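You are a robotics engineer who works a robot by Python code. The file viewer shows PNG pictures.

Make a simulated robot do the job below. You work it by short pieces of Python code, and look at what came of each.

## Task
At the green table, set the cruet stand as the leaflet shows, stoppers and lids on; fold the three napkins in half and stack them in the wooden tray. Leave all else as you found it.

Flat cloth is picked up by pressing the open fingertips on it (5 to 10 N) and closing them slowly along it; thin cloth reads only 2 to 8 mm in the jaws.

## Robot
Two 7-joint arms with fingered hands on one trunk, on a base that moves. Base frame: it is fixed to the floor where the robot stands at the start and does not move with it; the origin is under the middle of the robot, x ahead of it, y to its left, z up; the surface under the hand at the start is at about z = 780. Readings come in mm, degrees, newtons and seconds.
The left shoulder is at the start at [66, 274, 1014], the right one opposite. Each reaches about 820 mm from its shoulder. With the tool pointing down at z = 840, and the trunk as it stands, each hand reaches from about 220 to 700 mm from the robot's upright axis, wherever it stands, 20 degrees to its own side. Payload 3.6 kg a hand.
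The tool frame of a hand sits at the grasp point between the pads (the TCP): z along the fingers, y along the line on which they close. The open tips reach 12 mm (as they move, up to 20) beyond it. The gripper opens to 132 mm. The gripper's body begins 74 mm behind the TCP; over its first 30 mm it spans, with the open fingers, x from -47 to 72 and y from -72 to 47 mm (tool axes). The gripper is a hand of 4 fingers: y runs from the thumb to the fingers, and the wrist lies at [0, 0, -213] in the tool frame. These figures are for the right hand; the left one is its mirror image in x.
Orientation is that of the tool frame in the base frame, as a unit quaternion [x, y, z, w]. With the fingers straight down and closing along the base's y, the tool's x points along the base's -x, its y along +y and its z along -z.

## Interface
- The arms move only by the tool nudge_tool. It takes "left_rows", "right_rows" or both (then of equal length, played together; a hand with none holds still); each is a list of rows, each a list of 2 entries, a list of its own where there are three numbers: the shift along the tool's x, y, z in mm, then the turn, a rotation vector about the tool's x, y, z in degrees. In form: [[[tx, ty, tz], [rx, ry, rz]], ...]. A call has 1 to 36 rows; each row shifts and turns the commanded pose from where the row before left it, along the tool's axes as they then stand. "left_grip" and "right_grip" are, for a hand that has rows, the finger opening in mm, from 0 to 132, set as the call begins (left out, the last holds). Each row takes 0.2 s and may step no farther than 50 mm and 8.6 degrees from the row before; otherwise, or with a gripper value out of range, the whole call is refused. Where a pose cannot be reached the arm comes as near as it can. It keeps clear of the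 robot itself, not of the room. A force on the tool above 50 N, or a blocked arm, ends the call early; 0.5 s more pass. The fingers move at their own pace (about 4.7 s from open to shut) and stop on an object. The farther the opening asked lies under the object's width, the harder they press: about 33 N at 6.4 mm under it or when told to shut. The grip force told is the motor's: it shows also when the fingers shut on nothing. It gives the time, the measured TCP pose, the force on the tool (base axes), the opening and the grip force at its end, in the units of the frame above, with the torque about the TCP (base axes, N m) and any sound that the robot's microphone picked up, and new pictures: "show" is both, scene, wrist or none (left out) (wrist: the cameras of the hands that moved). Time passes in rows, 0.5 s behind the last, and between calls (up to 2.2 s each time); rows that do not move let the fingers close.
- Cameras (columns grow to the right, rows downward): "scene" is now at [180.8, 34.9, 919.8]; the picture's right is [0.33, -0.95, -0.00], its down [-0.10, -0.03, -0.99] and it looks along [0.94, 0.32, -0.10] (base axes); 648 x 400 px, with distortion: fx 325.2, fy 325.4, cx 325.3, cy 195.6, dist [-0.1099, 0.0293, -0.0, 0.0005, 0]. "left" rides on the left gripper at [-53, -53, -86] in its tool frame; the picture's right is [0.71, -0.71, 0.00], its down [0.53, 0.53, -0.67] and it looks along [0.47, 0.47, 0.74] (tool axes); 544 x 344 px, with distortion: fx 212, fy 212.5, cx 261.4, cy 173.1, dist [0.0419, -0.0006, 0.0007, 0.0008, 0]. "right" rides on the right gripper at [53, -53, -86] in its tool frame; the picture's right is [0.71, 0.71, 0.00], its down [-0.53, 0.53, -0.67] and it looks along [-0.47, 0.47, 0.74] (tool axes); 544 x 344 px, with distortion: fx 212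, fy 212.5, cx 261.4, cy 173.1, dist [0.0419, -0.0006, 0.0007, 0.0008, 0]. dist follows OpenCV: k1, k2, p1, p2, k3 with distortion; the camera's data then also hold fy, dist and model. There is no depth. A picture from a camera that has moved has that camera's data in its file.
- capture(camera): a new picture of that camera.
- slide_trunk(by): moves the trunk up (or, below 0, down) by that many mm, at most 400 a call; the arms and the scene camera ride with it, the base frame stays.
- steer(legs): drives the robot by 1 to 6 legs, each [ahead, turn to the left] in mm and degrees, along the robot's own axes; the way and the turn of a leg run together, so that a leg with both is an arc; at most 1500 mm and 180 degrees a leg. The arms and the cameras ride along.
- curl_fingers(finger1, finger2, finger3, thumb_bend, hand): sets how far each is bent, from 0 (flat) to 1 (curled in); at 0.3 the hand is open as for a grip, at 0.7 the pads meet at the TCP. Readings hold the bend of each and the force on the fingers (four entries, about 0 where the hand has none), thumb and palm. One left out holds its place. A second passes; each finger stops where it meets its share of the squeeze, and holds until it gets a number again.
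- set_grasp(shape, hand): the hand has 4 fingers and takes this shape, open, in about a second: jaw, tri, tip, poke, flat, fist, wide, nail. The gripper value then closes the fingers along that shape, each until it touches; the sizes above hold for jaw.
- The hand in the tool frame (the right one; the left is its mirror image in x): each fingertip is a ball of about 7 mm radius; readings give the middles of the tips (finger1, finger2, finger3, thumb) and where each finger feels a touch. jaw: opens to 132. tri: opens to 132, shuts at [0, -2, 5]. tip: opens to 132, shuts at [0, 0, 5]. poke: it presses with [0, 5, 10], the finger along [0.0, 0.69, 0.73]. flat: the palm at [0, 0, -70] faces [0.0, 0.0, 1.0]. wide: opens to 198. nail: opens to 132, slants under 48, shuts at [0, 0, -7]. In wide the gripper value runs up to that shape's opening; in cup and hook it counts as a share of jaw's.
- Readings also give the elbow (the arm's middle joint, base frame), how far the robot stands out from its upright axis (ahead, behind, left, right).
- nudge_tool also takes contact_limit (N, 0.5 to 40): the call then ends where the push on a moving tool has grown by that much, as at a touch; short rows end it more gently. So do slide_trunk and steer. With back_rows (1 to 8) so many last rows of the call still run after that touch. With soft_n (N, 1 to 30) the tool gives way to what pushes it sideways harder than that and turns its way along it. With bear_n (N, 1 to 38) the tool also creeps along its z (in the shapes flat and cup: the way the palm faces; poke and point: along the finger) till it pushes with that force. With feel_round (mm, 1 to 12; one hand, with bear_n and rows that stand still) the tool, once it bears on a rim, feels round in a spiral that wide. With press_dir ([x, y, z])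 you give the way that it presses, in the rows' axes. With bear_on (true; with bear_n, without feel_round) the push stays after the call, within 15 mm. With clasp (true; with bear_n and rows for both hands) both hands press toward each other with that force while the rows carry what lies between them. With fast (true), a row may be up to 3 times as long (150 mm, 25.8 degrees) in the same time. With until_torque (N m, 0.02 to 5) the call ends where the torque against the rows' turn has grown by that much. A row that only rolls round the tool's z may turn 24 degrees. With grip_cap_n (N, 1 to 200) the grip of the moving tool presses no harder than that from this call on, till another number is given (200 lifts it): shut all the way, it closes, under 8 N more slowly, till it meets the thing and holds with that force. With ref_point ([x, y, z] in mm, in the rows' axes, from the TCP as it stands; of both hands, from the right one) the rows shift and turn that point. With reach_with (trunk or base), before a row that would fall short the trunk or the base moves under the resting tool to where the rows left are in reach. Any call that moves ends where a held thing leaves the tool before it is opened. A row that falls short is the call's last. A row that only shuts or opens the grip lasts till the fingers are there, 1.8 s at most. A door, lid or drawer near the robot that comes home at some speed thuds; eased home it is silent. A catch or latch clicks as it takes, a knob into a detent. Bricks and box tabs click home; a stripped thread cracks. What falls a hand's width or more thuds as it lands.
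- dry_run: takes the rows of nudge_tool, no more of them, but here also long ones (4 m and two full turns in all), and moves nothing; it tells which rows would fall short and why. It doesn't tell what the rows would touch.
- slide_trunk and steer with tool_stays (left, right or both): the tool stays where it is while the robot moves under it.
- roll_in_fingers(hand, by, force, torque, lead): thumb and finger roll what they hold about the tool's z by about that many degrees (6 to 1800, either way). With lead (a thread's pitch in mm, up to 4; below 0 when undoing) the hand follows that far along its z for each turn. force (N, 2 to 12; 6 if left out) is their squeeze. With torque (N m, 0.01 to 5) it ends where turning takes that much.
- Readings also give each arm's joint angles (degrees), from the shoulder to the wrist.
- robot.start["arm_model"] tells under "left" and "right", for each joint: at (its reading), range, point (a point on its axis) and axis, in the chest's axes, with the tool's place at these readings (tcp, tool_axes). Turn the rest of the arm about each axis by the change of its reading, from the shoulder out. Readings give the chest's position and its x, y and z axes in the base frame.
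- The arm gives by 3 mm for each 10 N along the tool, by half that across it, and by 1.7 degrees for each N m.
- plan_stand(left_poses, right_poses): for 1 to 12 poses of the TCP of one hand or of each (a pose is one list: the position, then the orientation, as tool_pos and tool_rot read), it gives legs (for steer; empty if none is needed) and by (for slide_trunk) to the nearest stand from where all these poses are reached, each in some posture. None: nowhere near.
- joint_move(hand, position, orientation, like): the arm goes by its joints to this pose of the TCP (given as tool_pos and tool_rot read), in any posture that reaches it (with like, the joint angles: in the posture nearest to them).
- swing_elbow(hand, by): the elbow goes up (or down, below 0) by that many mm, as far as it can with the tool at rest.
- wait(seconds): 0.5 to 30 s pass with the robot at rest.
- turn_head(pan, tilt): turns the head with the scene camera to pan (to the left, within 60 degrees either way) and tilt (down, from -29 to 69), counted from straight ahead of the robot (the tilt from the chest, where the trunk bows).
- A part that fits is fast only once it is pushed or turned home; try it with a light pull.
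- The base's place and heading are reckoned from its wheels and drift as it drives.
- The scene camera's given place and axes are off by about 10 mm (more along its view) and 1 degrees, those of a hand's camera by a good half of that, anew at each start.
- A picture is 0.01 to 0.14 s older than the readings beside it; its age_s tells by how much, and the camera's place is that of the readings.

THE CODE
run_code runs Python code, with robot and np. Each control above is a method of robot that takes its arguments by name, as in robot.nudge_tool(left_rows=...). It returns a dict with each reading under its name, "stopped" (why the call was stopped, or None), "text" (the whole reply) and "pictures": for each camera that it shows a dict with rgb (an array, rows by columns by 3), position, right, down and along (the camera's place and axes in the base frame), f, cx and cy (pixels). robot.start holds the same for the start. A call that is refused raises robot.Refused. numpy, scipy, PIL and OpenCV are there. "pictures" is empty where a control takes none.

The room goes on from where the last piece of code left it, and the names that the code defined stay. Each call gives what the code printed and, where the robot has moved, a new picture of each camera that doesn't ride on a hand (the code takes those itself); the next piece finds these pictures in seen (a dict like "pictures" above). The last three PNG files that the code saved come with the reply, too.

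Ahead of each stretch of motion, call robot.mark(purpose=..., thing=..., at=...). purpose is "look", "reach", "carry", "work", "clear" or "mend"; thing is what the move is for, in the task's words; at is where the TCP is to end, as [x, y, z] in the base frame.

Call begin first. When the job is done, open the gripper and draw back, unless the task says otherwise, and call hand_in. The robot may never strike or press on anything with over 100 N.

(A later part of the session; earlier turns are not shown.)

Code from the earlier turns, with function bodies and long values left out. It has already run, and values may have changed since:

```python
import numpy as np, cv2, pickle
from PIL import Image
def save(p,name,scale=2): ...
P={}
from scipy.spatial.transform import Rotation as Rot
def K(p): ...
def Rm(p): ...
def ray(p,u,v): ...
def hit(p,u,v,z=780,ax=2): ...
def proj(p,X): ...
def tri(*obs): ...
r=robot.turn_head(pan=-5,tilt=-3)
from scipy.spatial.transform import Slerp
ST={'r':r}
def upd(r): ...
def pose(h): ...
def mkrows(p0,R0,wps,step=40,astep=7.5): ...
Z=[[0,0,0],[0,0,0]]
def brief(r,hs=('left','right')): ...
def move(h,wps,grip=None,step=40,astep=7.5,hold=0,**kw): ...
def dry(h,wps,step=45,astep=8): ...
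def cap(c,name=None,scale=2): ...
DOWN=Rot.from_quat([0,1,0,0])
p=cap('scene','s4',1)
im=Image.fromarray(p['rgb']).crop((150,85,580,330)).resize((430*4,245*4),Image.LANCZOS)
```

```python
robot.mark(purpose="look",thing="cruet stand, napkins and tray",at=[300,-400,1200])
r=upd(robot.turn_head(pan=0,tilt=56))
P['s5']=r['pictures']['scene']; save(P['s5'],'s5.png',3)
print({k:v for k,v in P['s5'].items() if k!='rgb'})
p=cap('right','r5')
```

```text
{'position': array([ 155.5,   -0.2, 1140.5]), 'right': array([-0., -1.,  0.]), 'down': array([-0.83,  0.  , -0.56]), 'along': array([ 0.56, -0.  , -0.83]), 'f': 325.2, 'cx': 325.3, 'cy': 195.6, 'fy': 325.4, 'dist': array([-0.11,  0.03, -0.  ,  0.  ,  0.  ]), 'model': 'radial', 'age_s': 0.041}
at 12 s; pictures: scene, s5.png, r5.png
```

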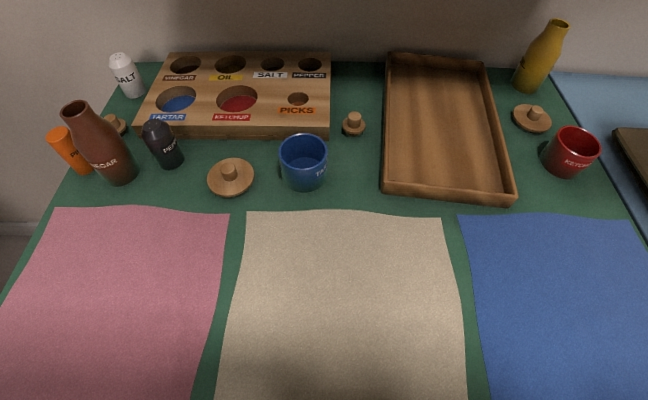

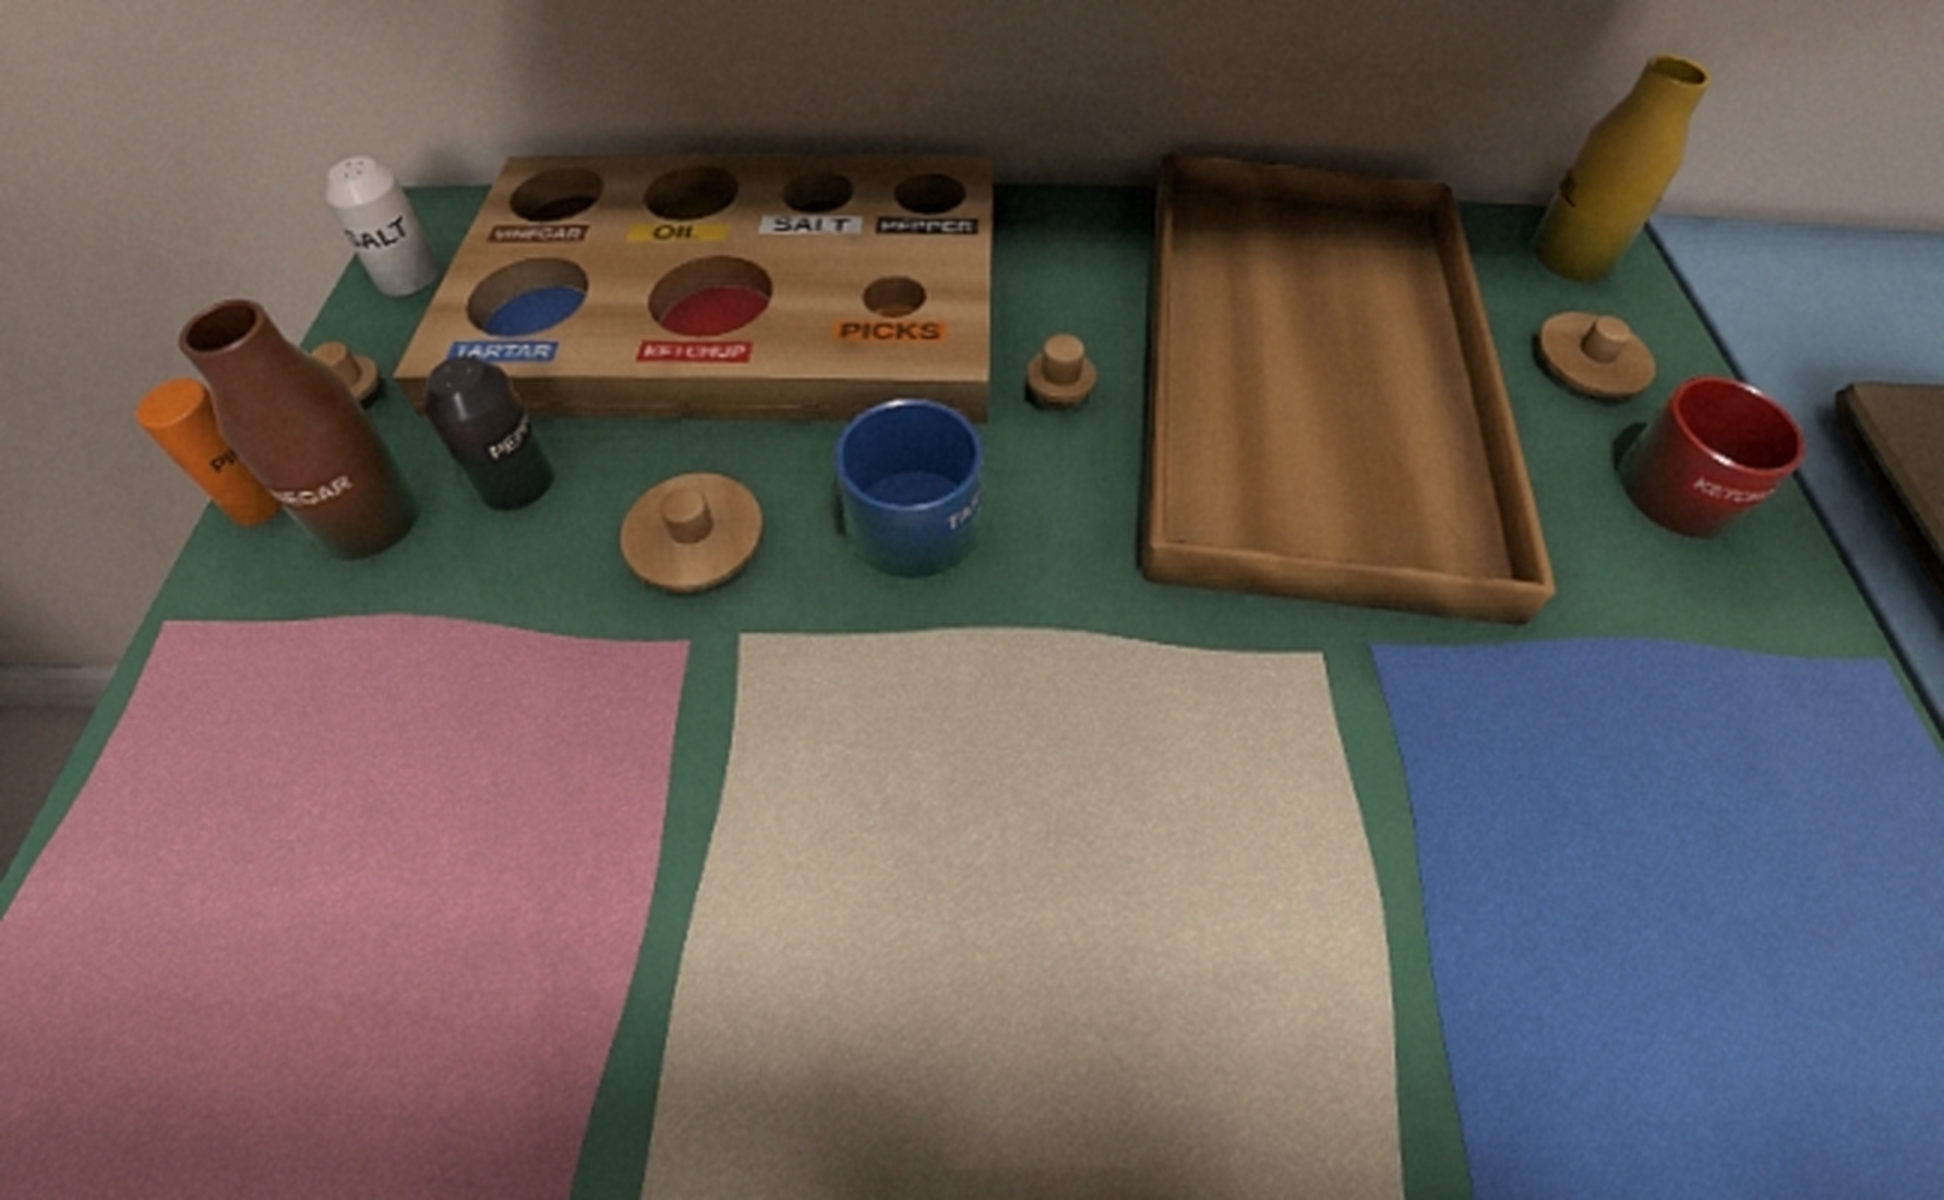

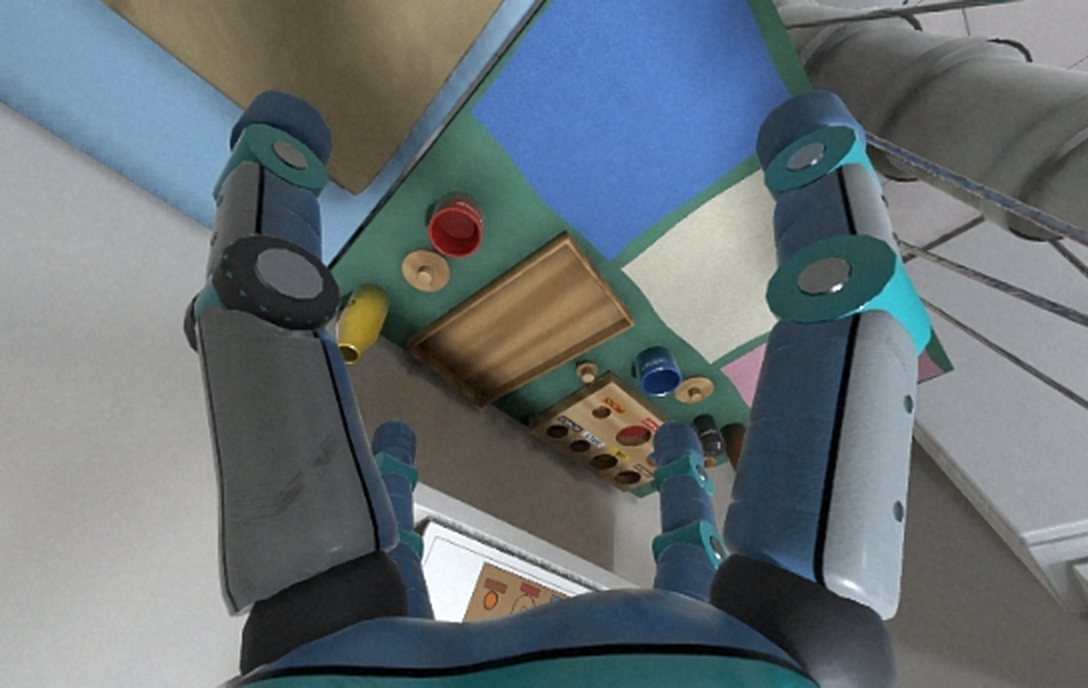

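```python
from PIL import ImageDraw
def capavg(c,name,n=8):
    ps=[robot.capture(camera=c)['pictures'][c] for i in range(n)]
    p=dict(ps[-1]);p['rgb']=np.clip(np.mean([q['rgb'].astype(float) for q in ps],0)+.5,0,255).astype(np.uint8)
    p['cam']=c;p['state']={k:v for k,v in ST['r'].items() if k not in('pictures','text')}
    P[name]=p;return p
def crop(p,box,s=6,gamma=0.7,tick=10,pts=None,lines=None):
    u0,v0,u1,v1=box
    a=(255*(p['rgb']/255.)**gamma).astype(np.uint8)
    im=Image.fromarray(a).crop(box).resize(((u1-u0)*s,(v1-v0)*s),Image.BICUBIC);d=ImageDraw.Draw(im)
    f=lambda u,v:((u-u0+.5)*s-.5,(v-v0+.5)*s-.5)
    if tick:
        for u in range((u0//tick+1)*tick,u1,tick):
            x,_=f(u,0);d.line([(x,0),(x,8)],fill=(255,255,0));d.text((x-8,9),str(u),fill=(255,255,0))
        for v in range((v0//tick+1)*tick,v1,tick):
            _,y=f(0,v);d.line([(0,y),(8,y)],fill=(255,255,0));d.text((10,y-5),str(v),fill=(255,255,0))
    if pts is not None:
        for q in pts:
            x,y=f(*q);d.line([(x-4,y),(x+4,y)],fill=(0,255,255));d.line([(x,y-4),(x,y+4)],fill=(0,255,255))
    if lines is not None:
        for L in lines: d.line([f(*q) for q in L],fill=(0,255,255))
    return im
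for c,n in (('scene','s5'),('right','r5'),('left','l5')): capavg(c,n,10)
for n in P:
    P[n].setdefault('cam',{'s':'scene','l':'left','r':'right'}[n[0]])
pickle.dump(P,open('P.pkl','wb'))
crop(P['s5'],(30,30,350,230),6).save('a.png')
crop(P['s5'],(328,10,648,230),6).save('b.png')
```

```text
at 12 s; pictures: a.png, b.png
```

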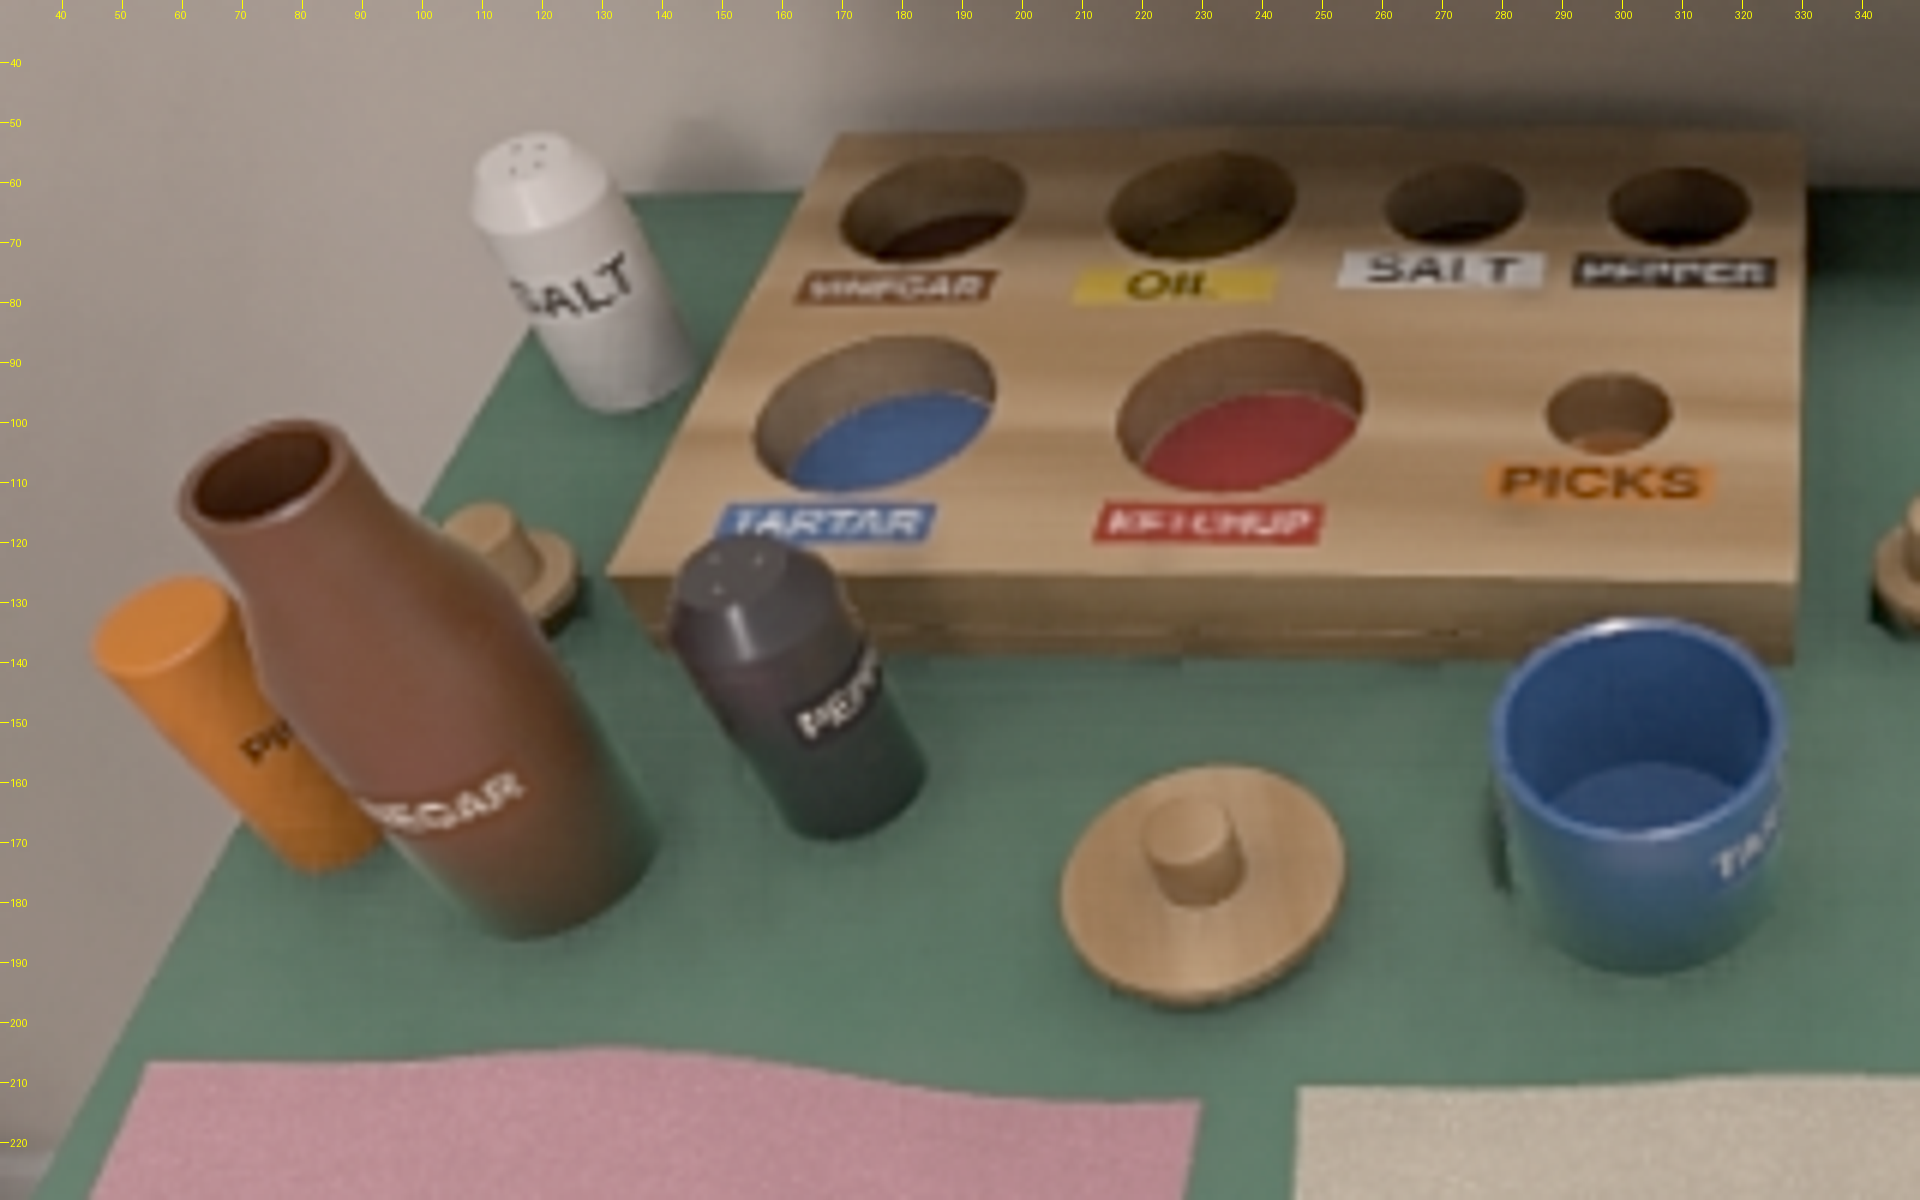

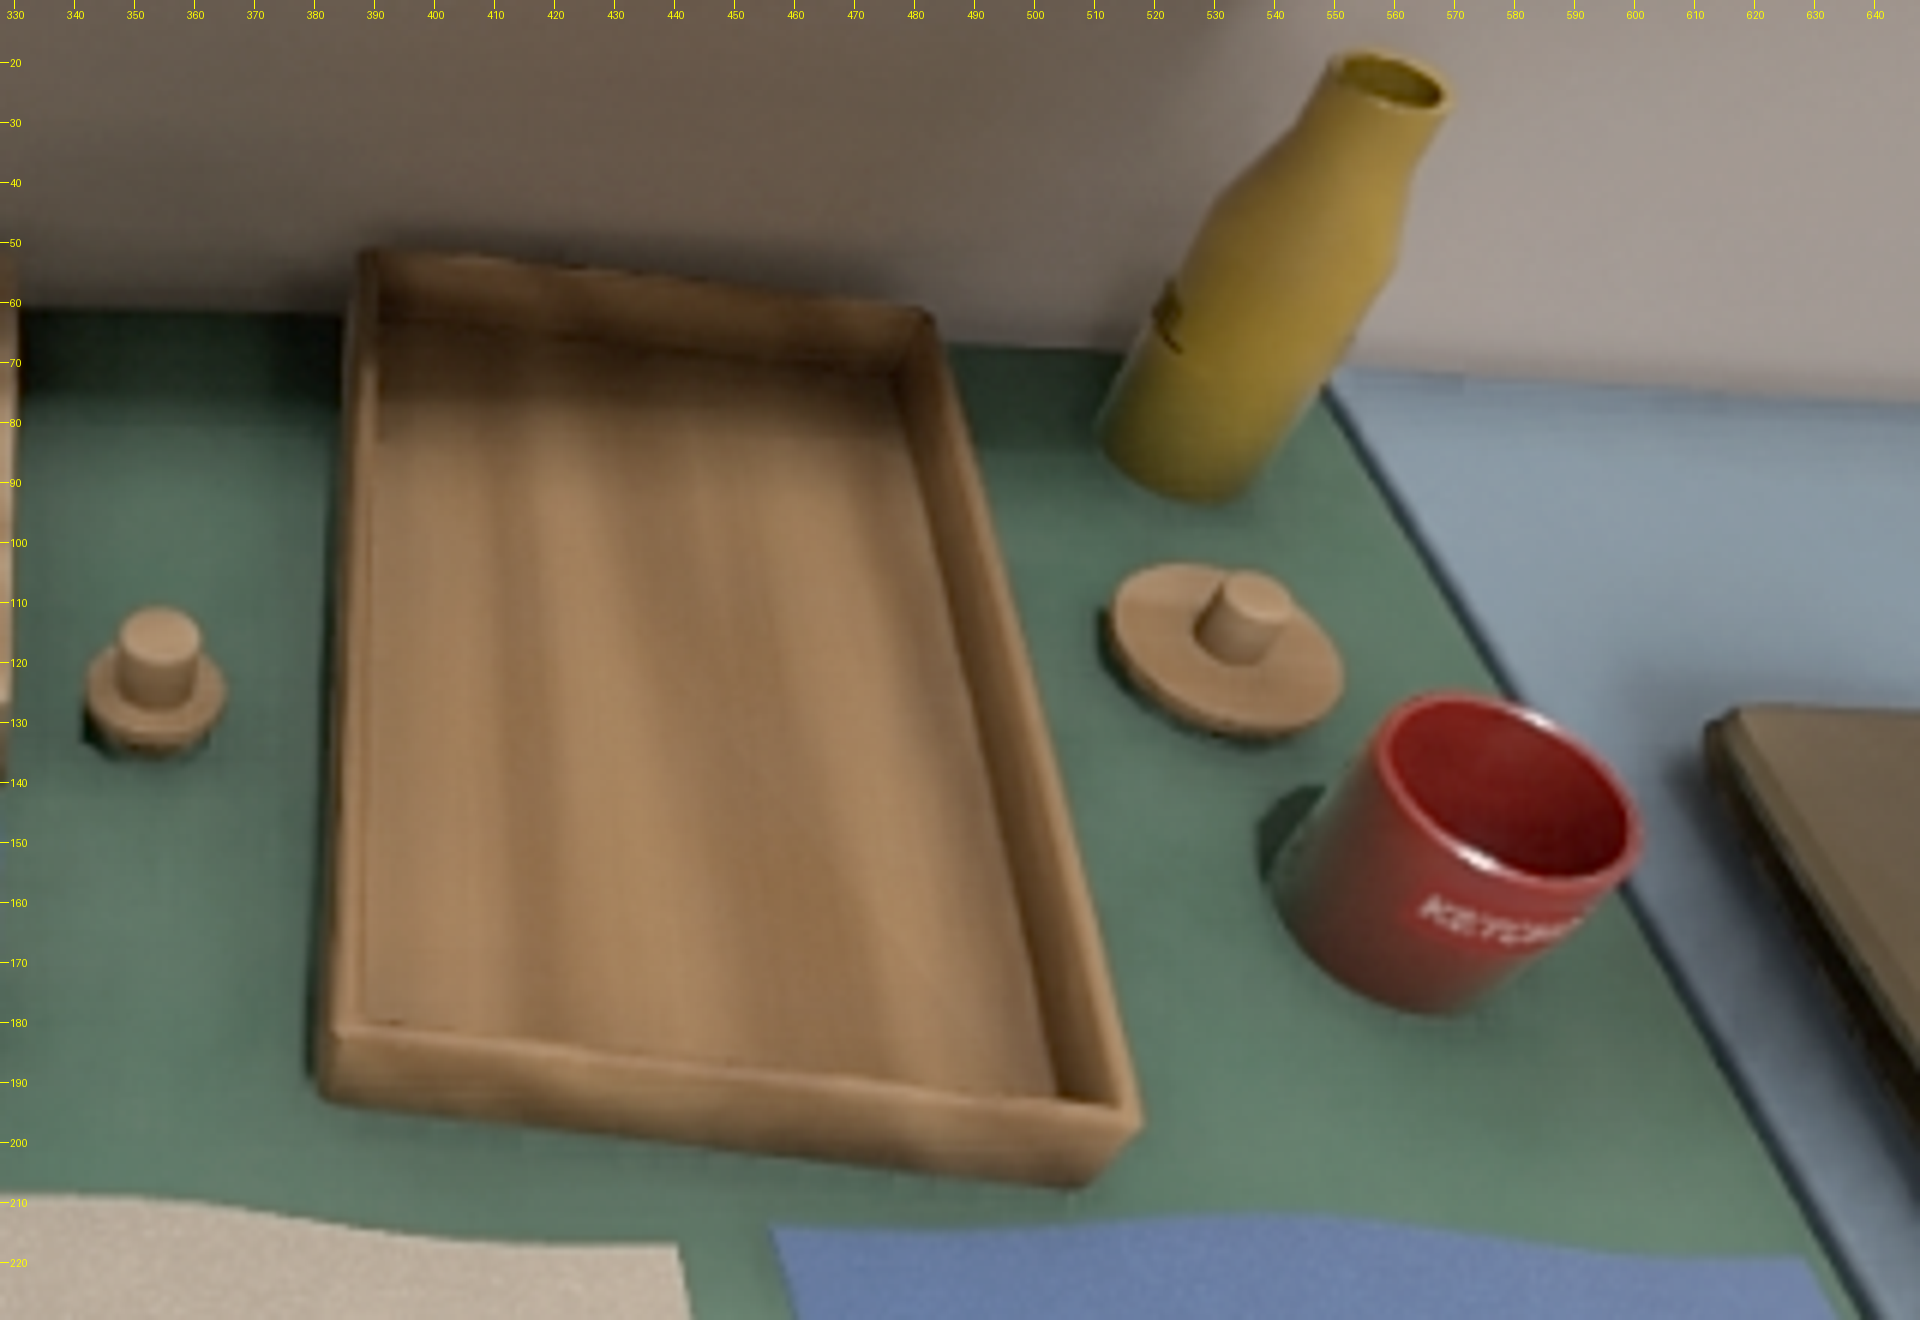

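```python
crop(P['scene'],(50,160,370,400),6).save('a.png')
crop(P['scene'],(328,160,648,400),6).save('b.png')
crop(P['s1'],(0,140,480,400),4).save('c.png')
```

```text
at 12 s; pictures: a.png, b.png, c.png
```

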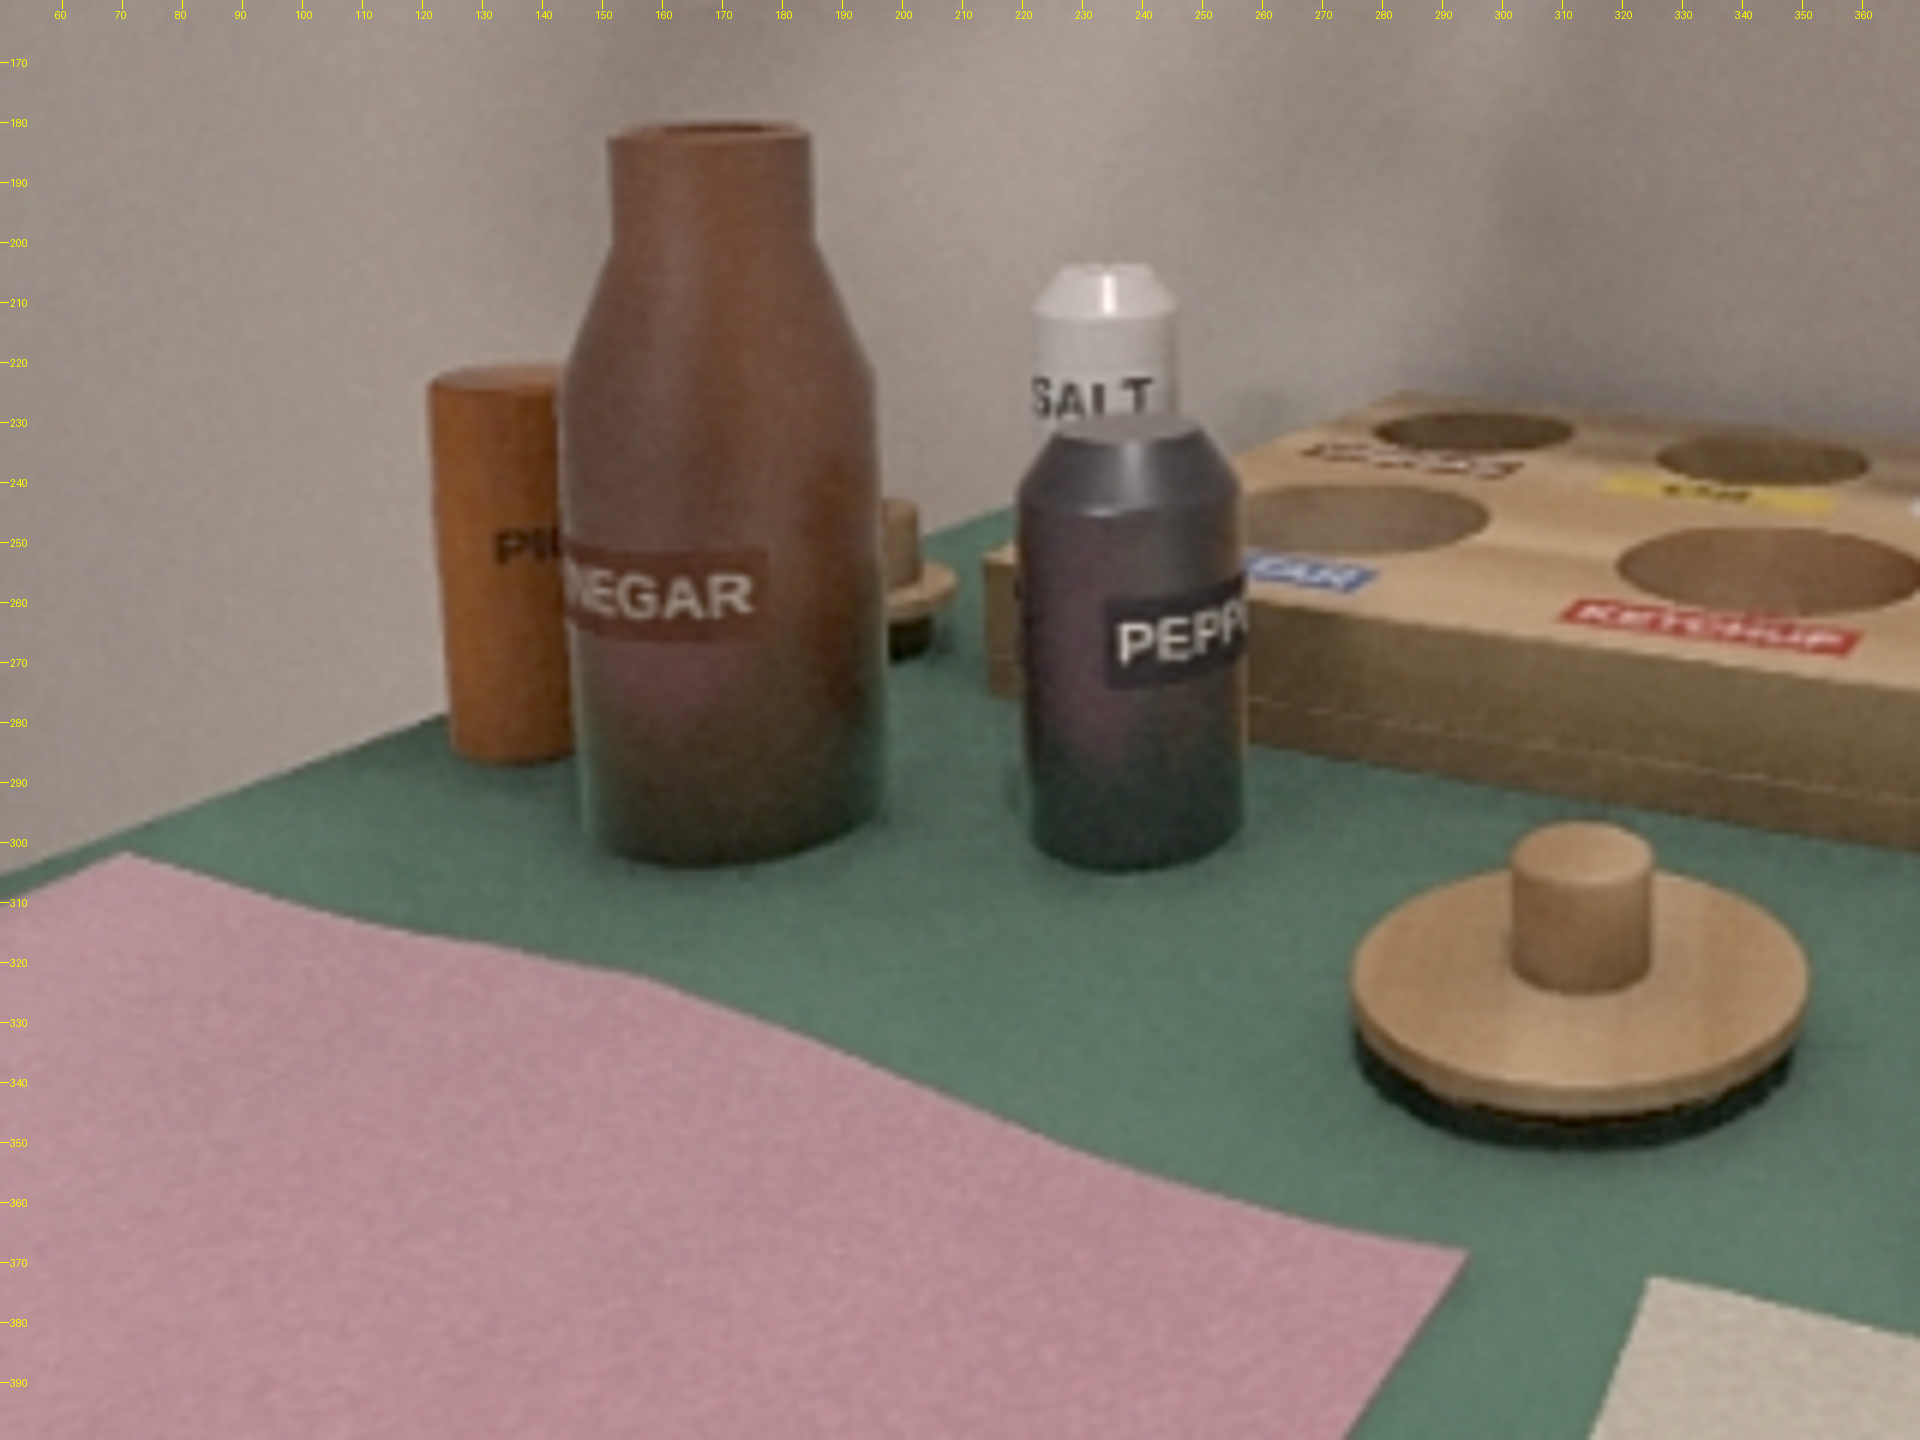

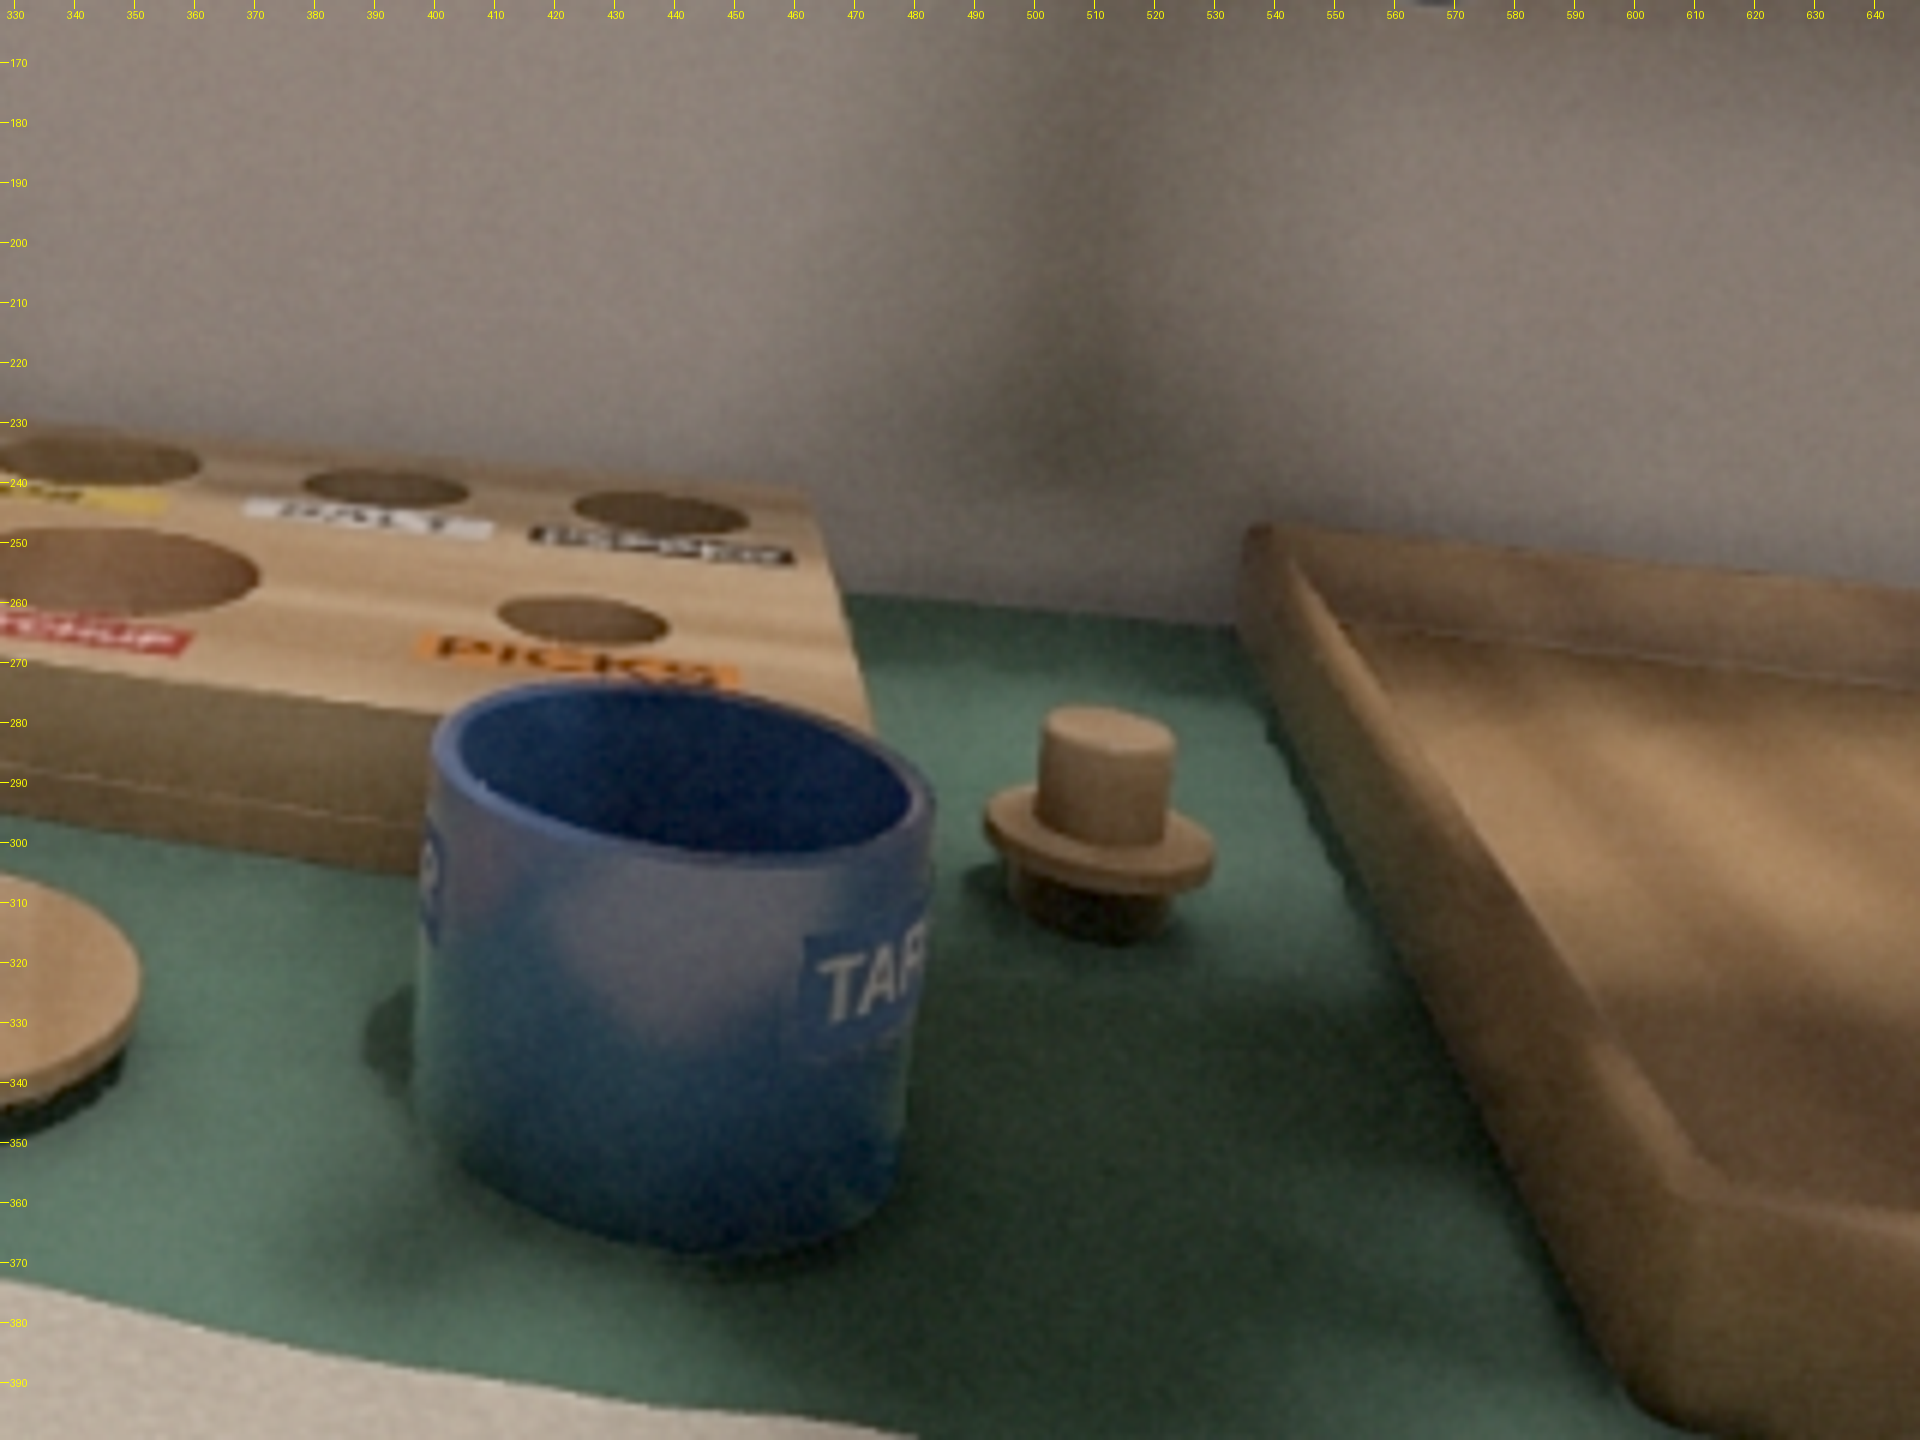

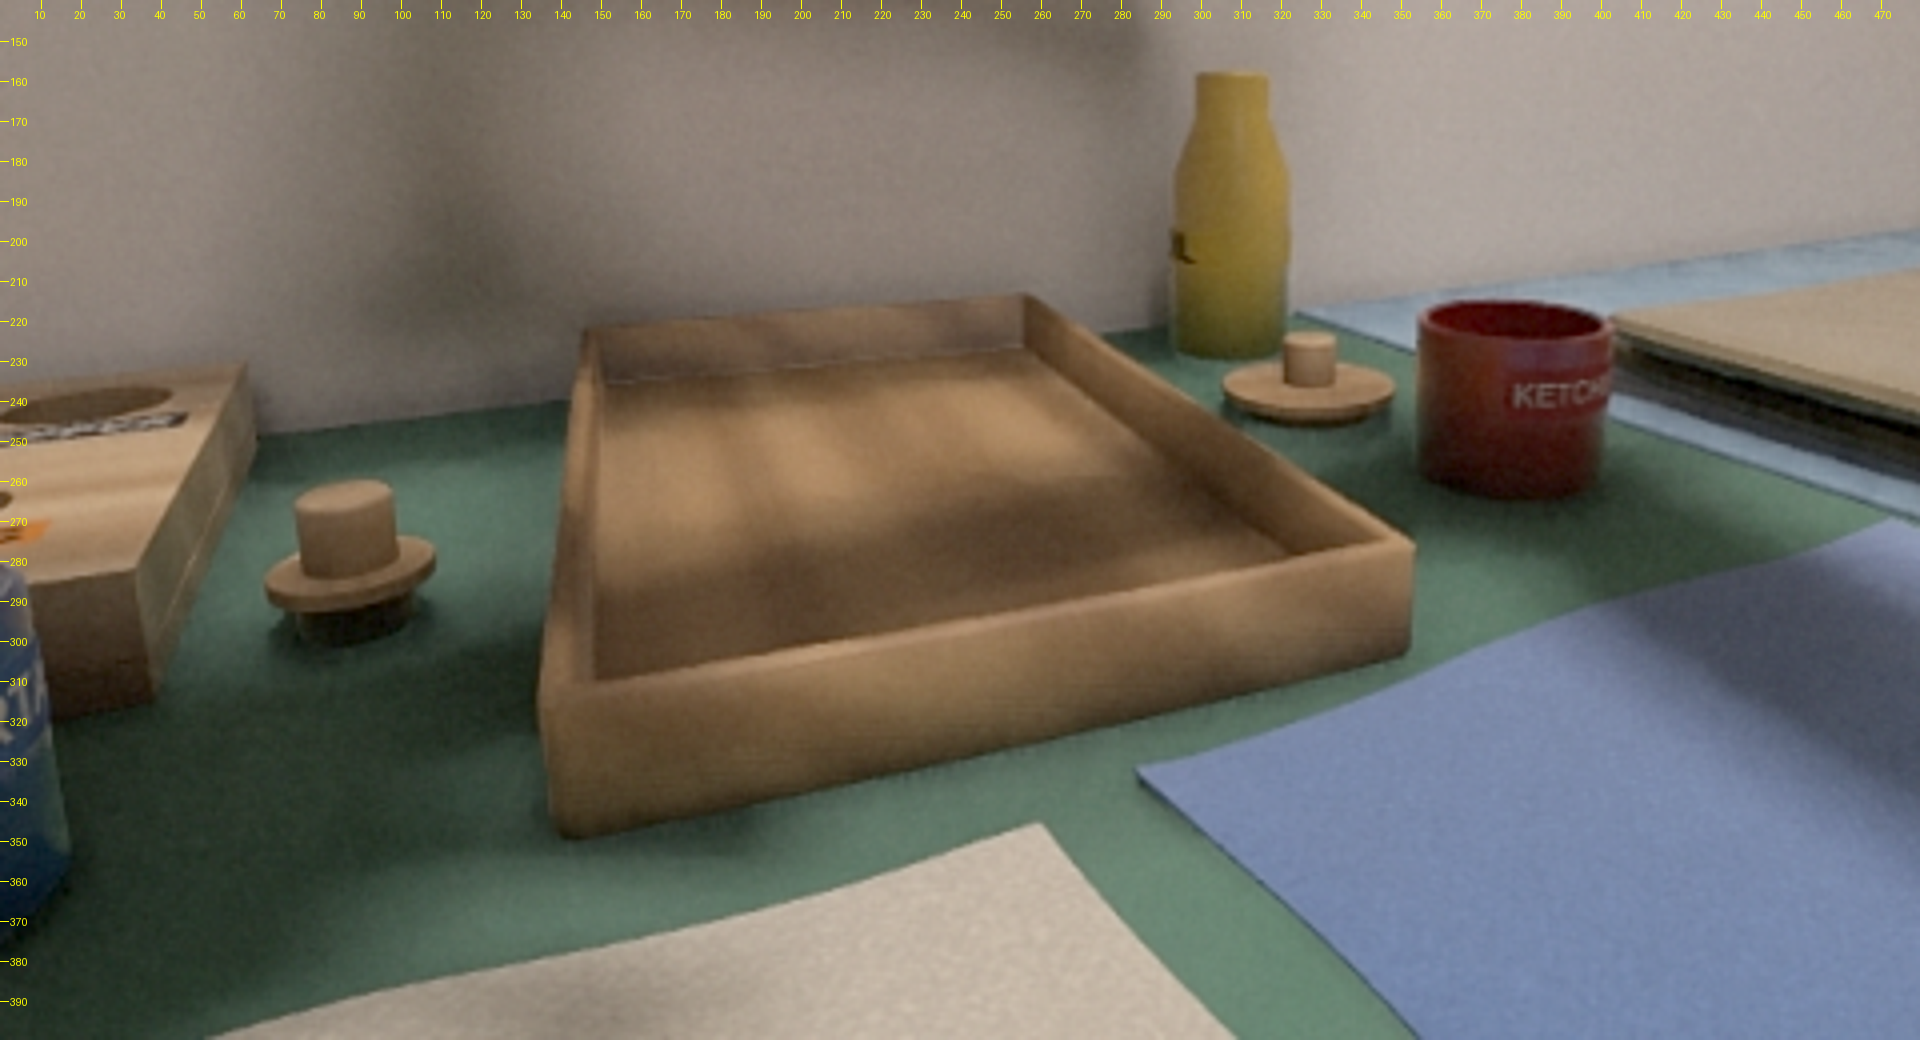

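```python
crop(P['right'],(150,70,390,300),7).save('a.png')
crop(P['right2'],(140,20,380,220),8).save('b.png')
crop(P['r5'],(150,40,390,260),7).save('c.png')
```

```text
at 12 s; pictures: a.png, b.png, c.png
```

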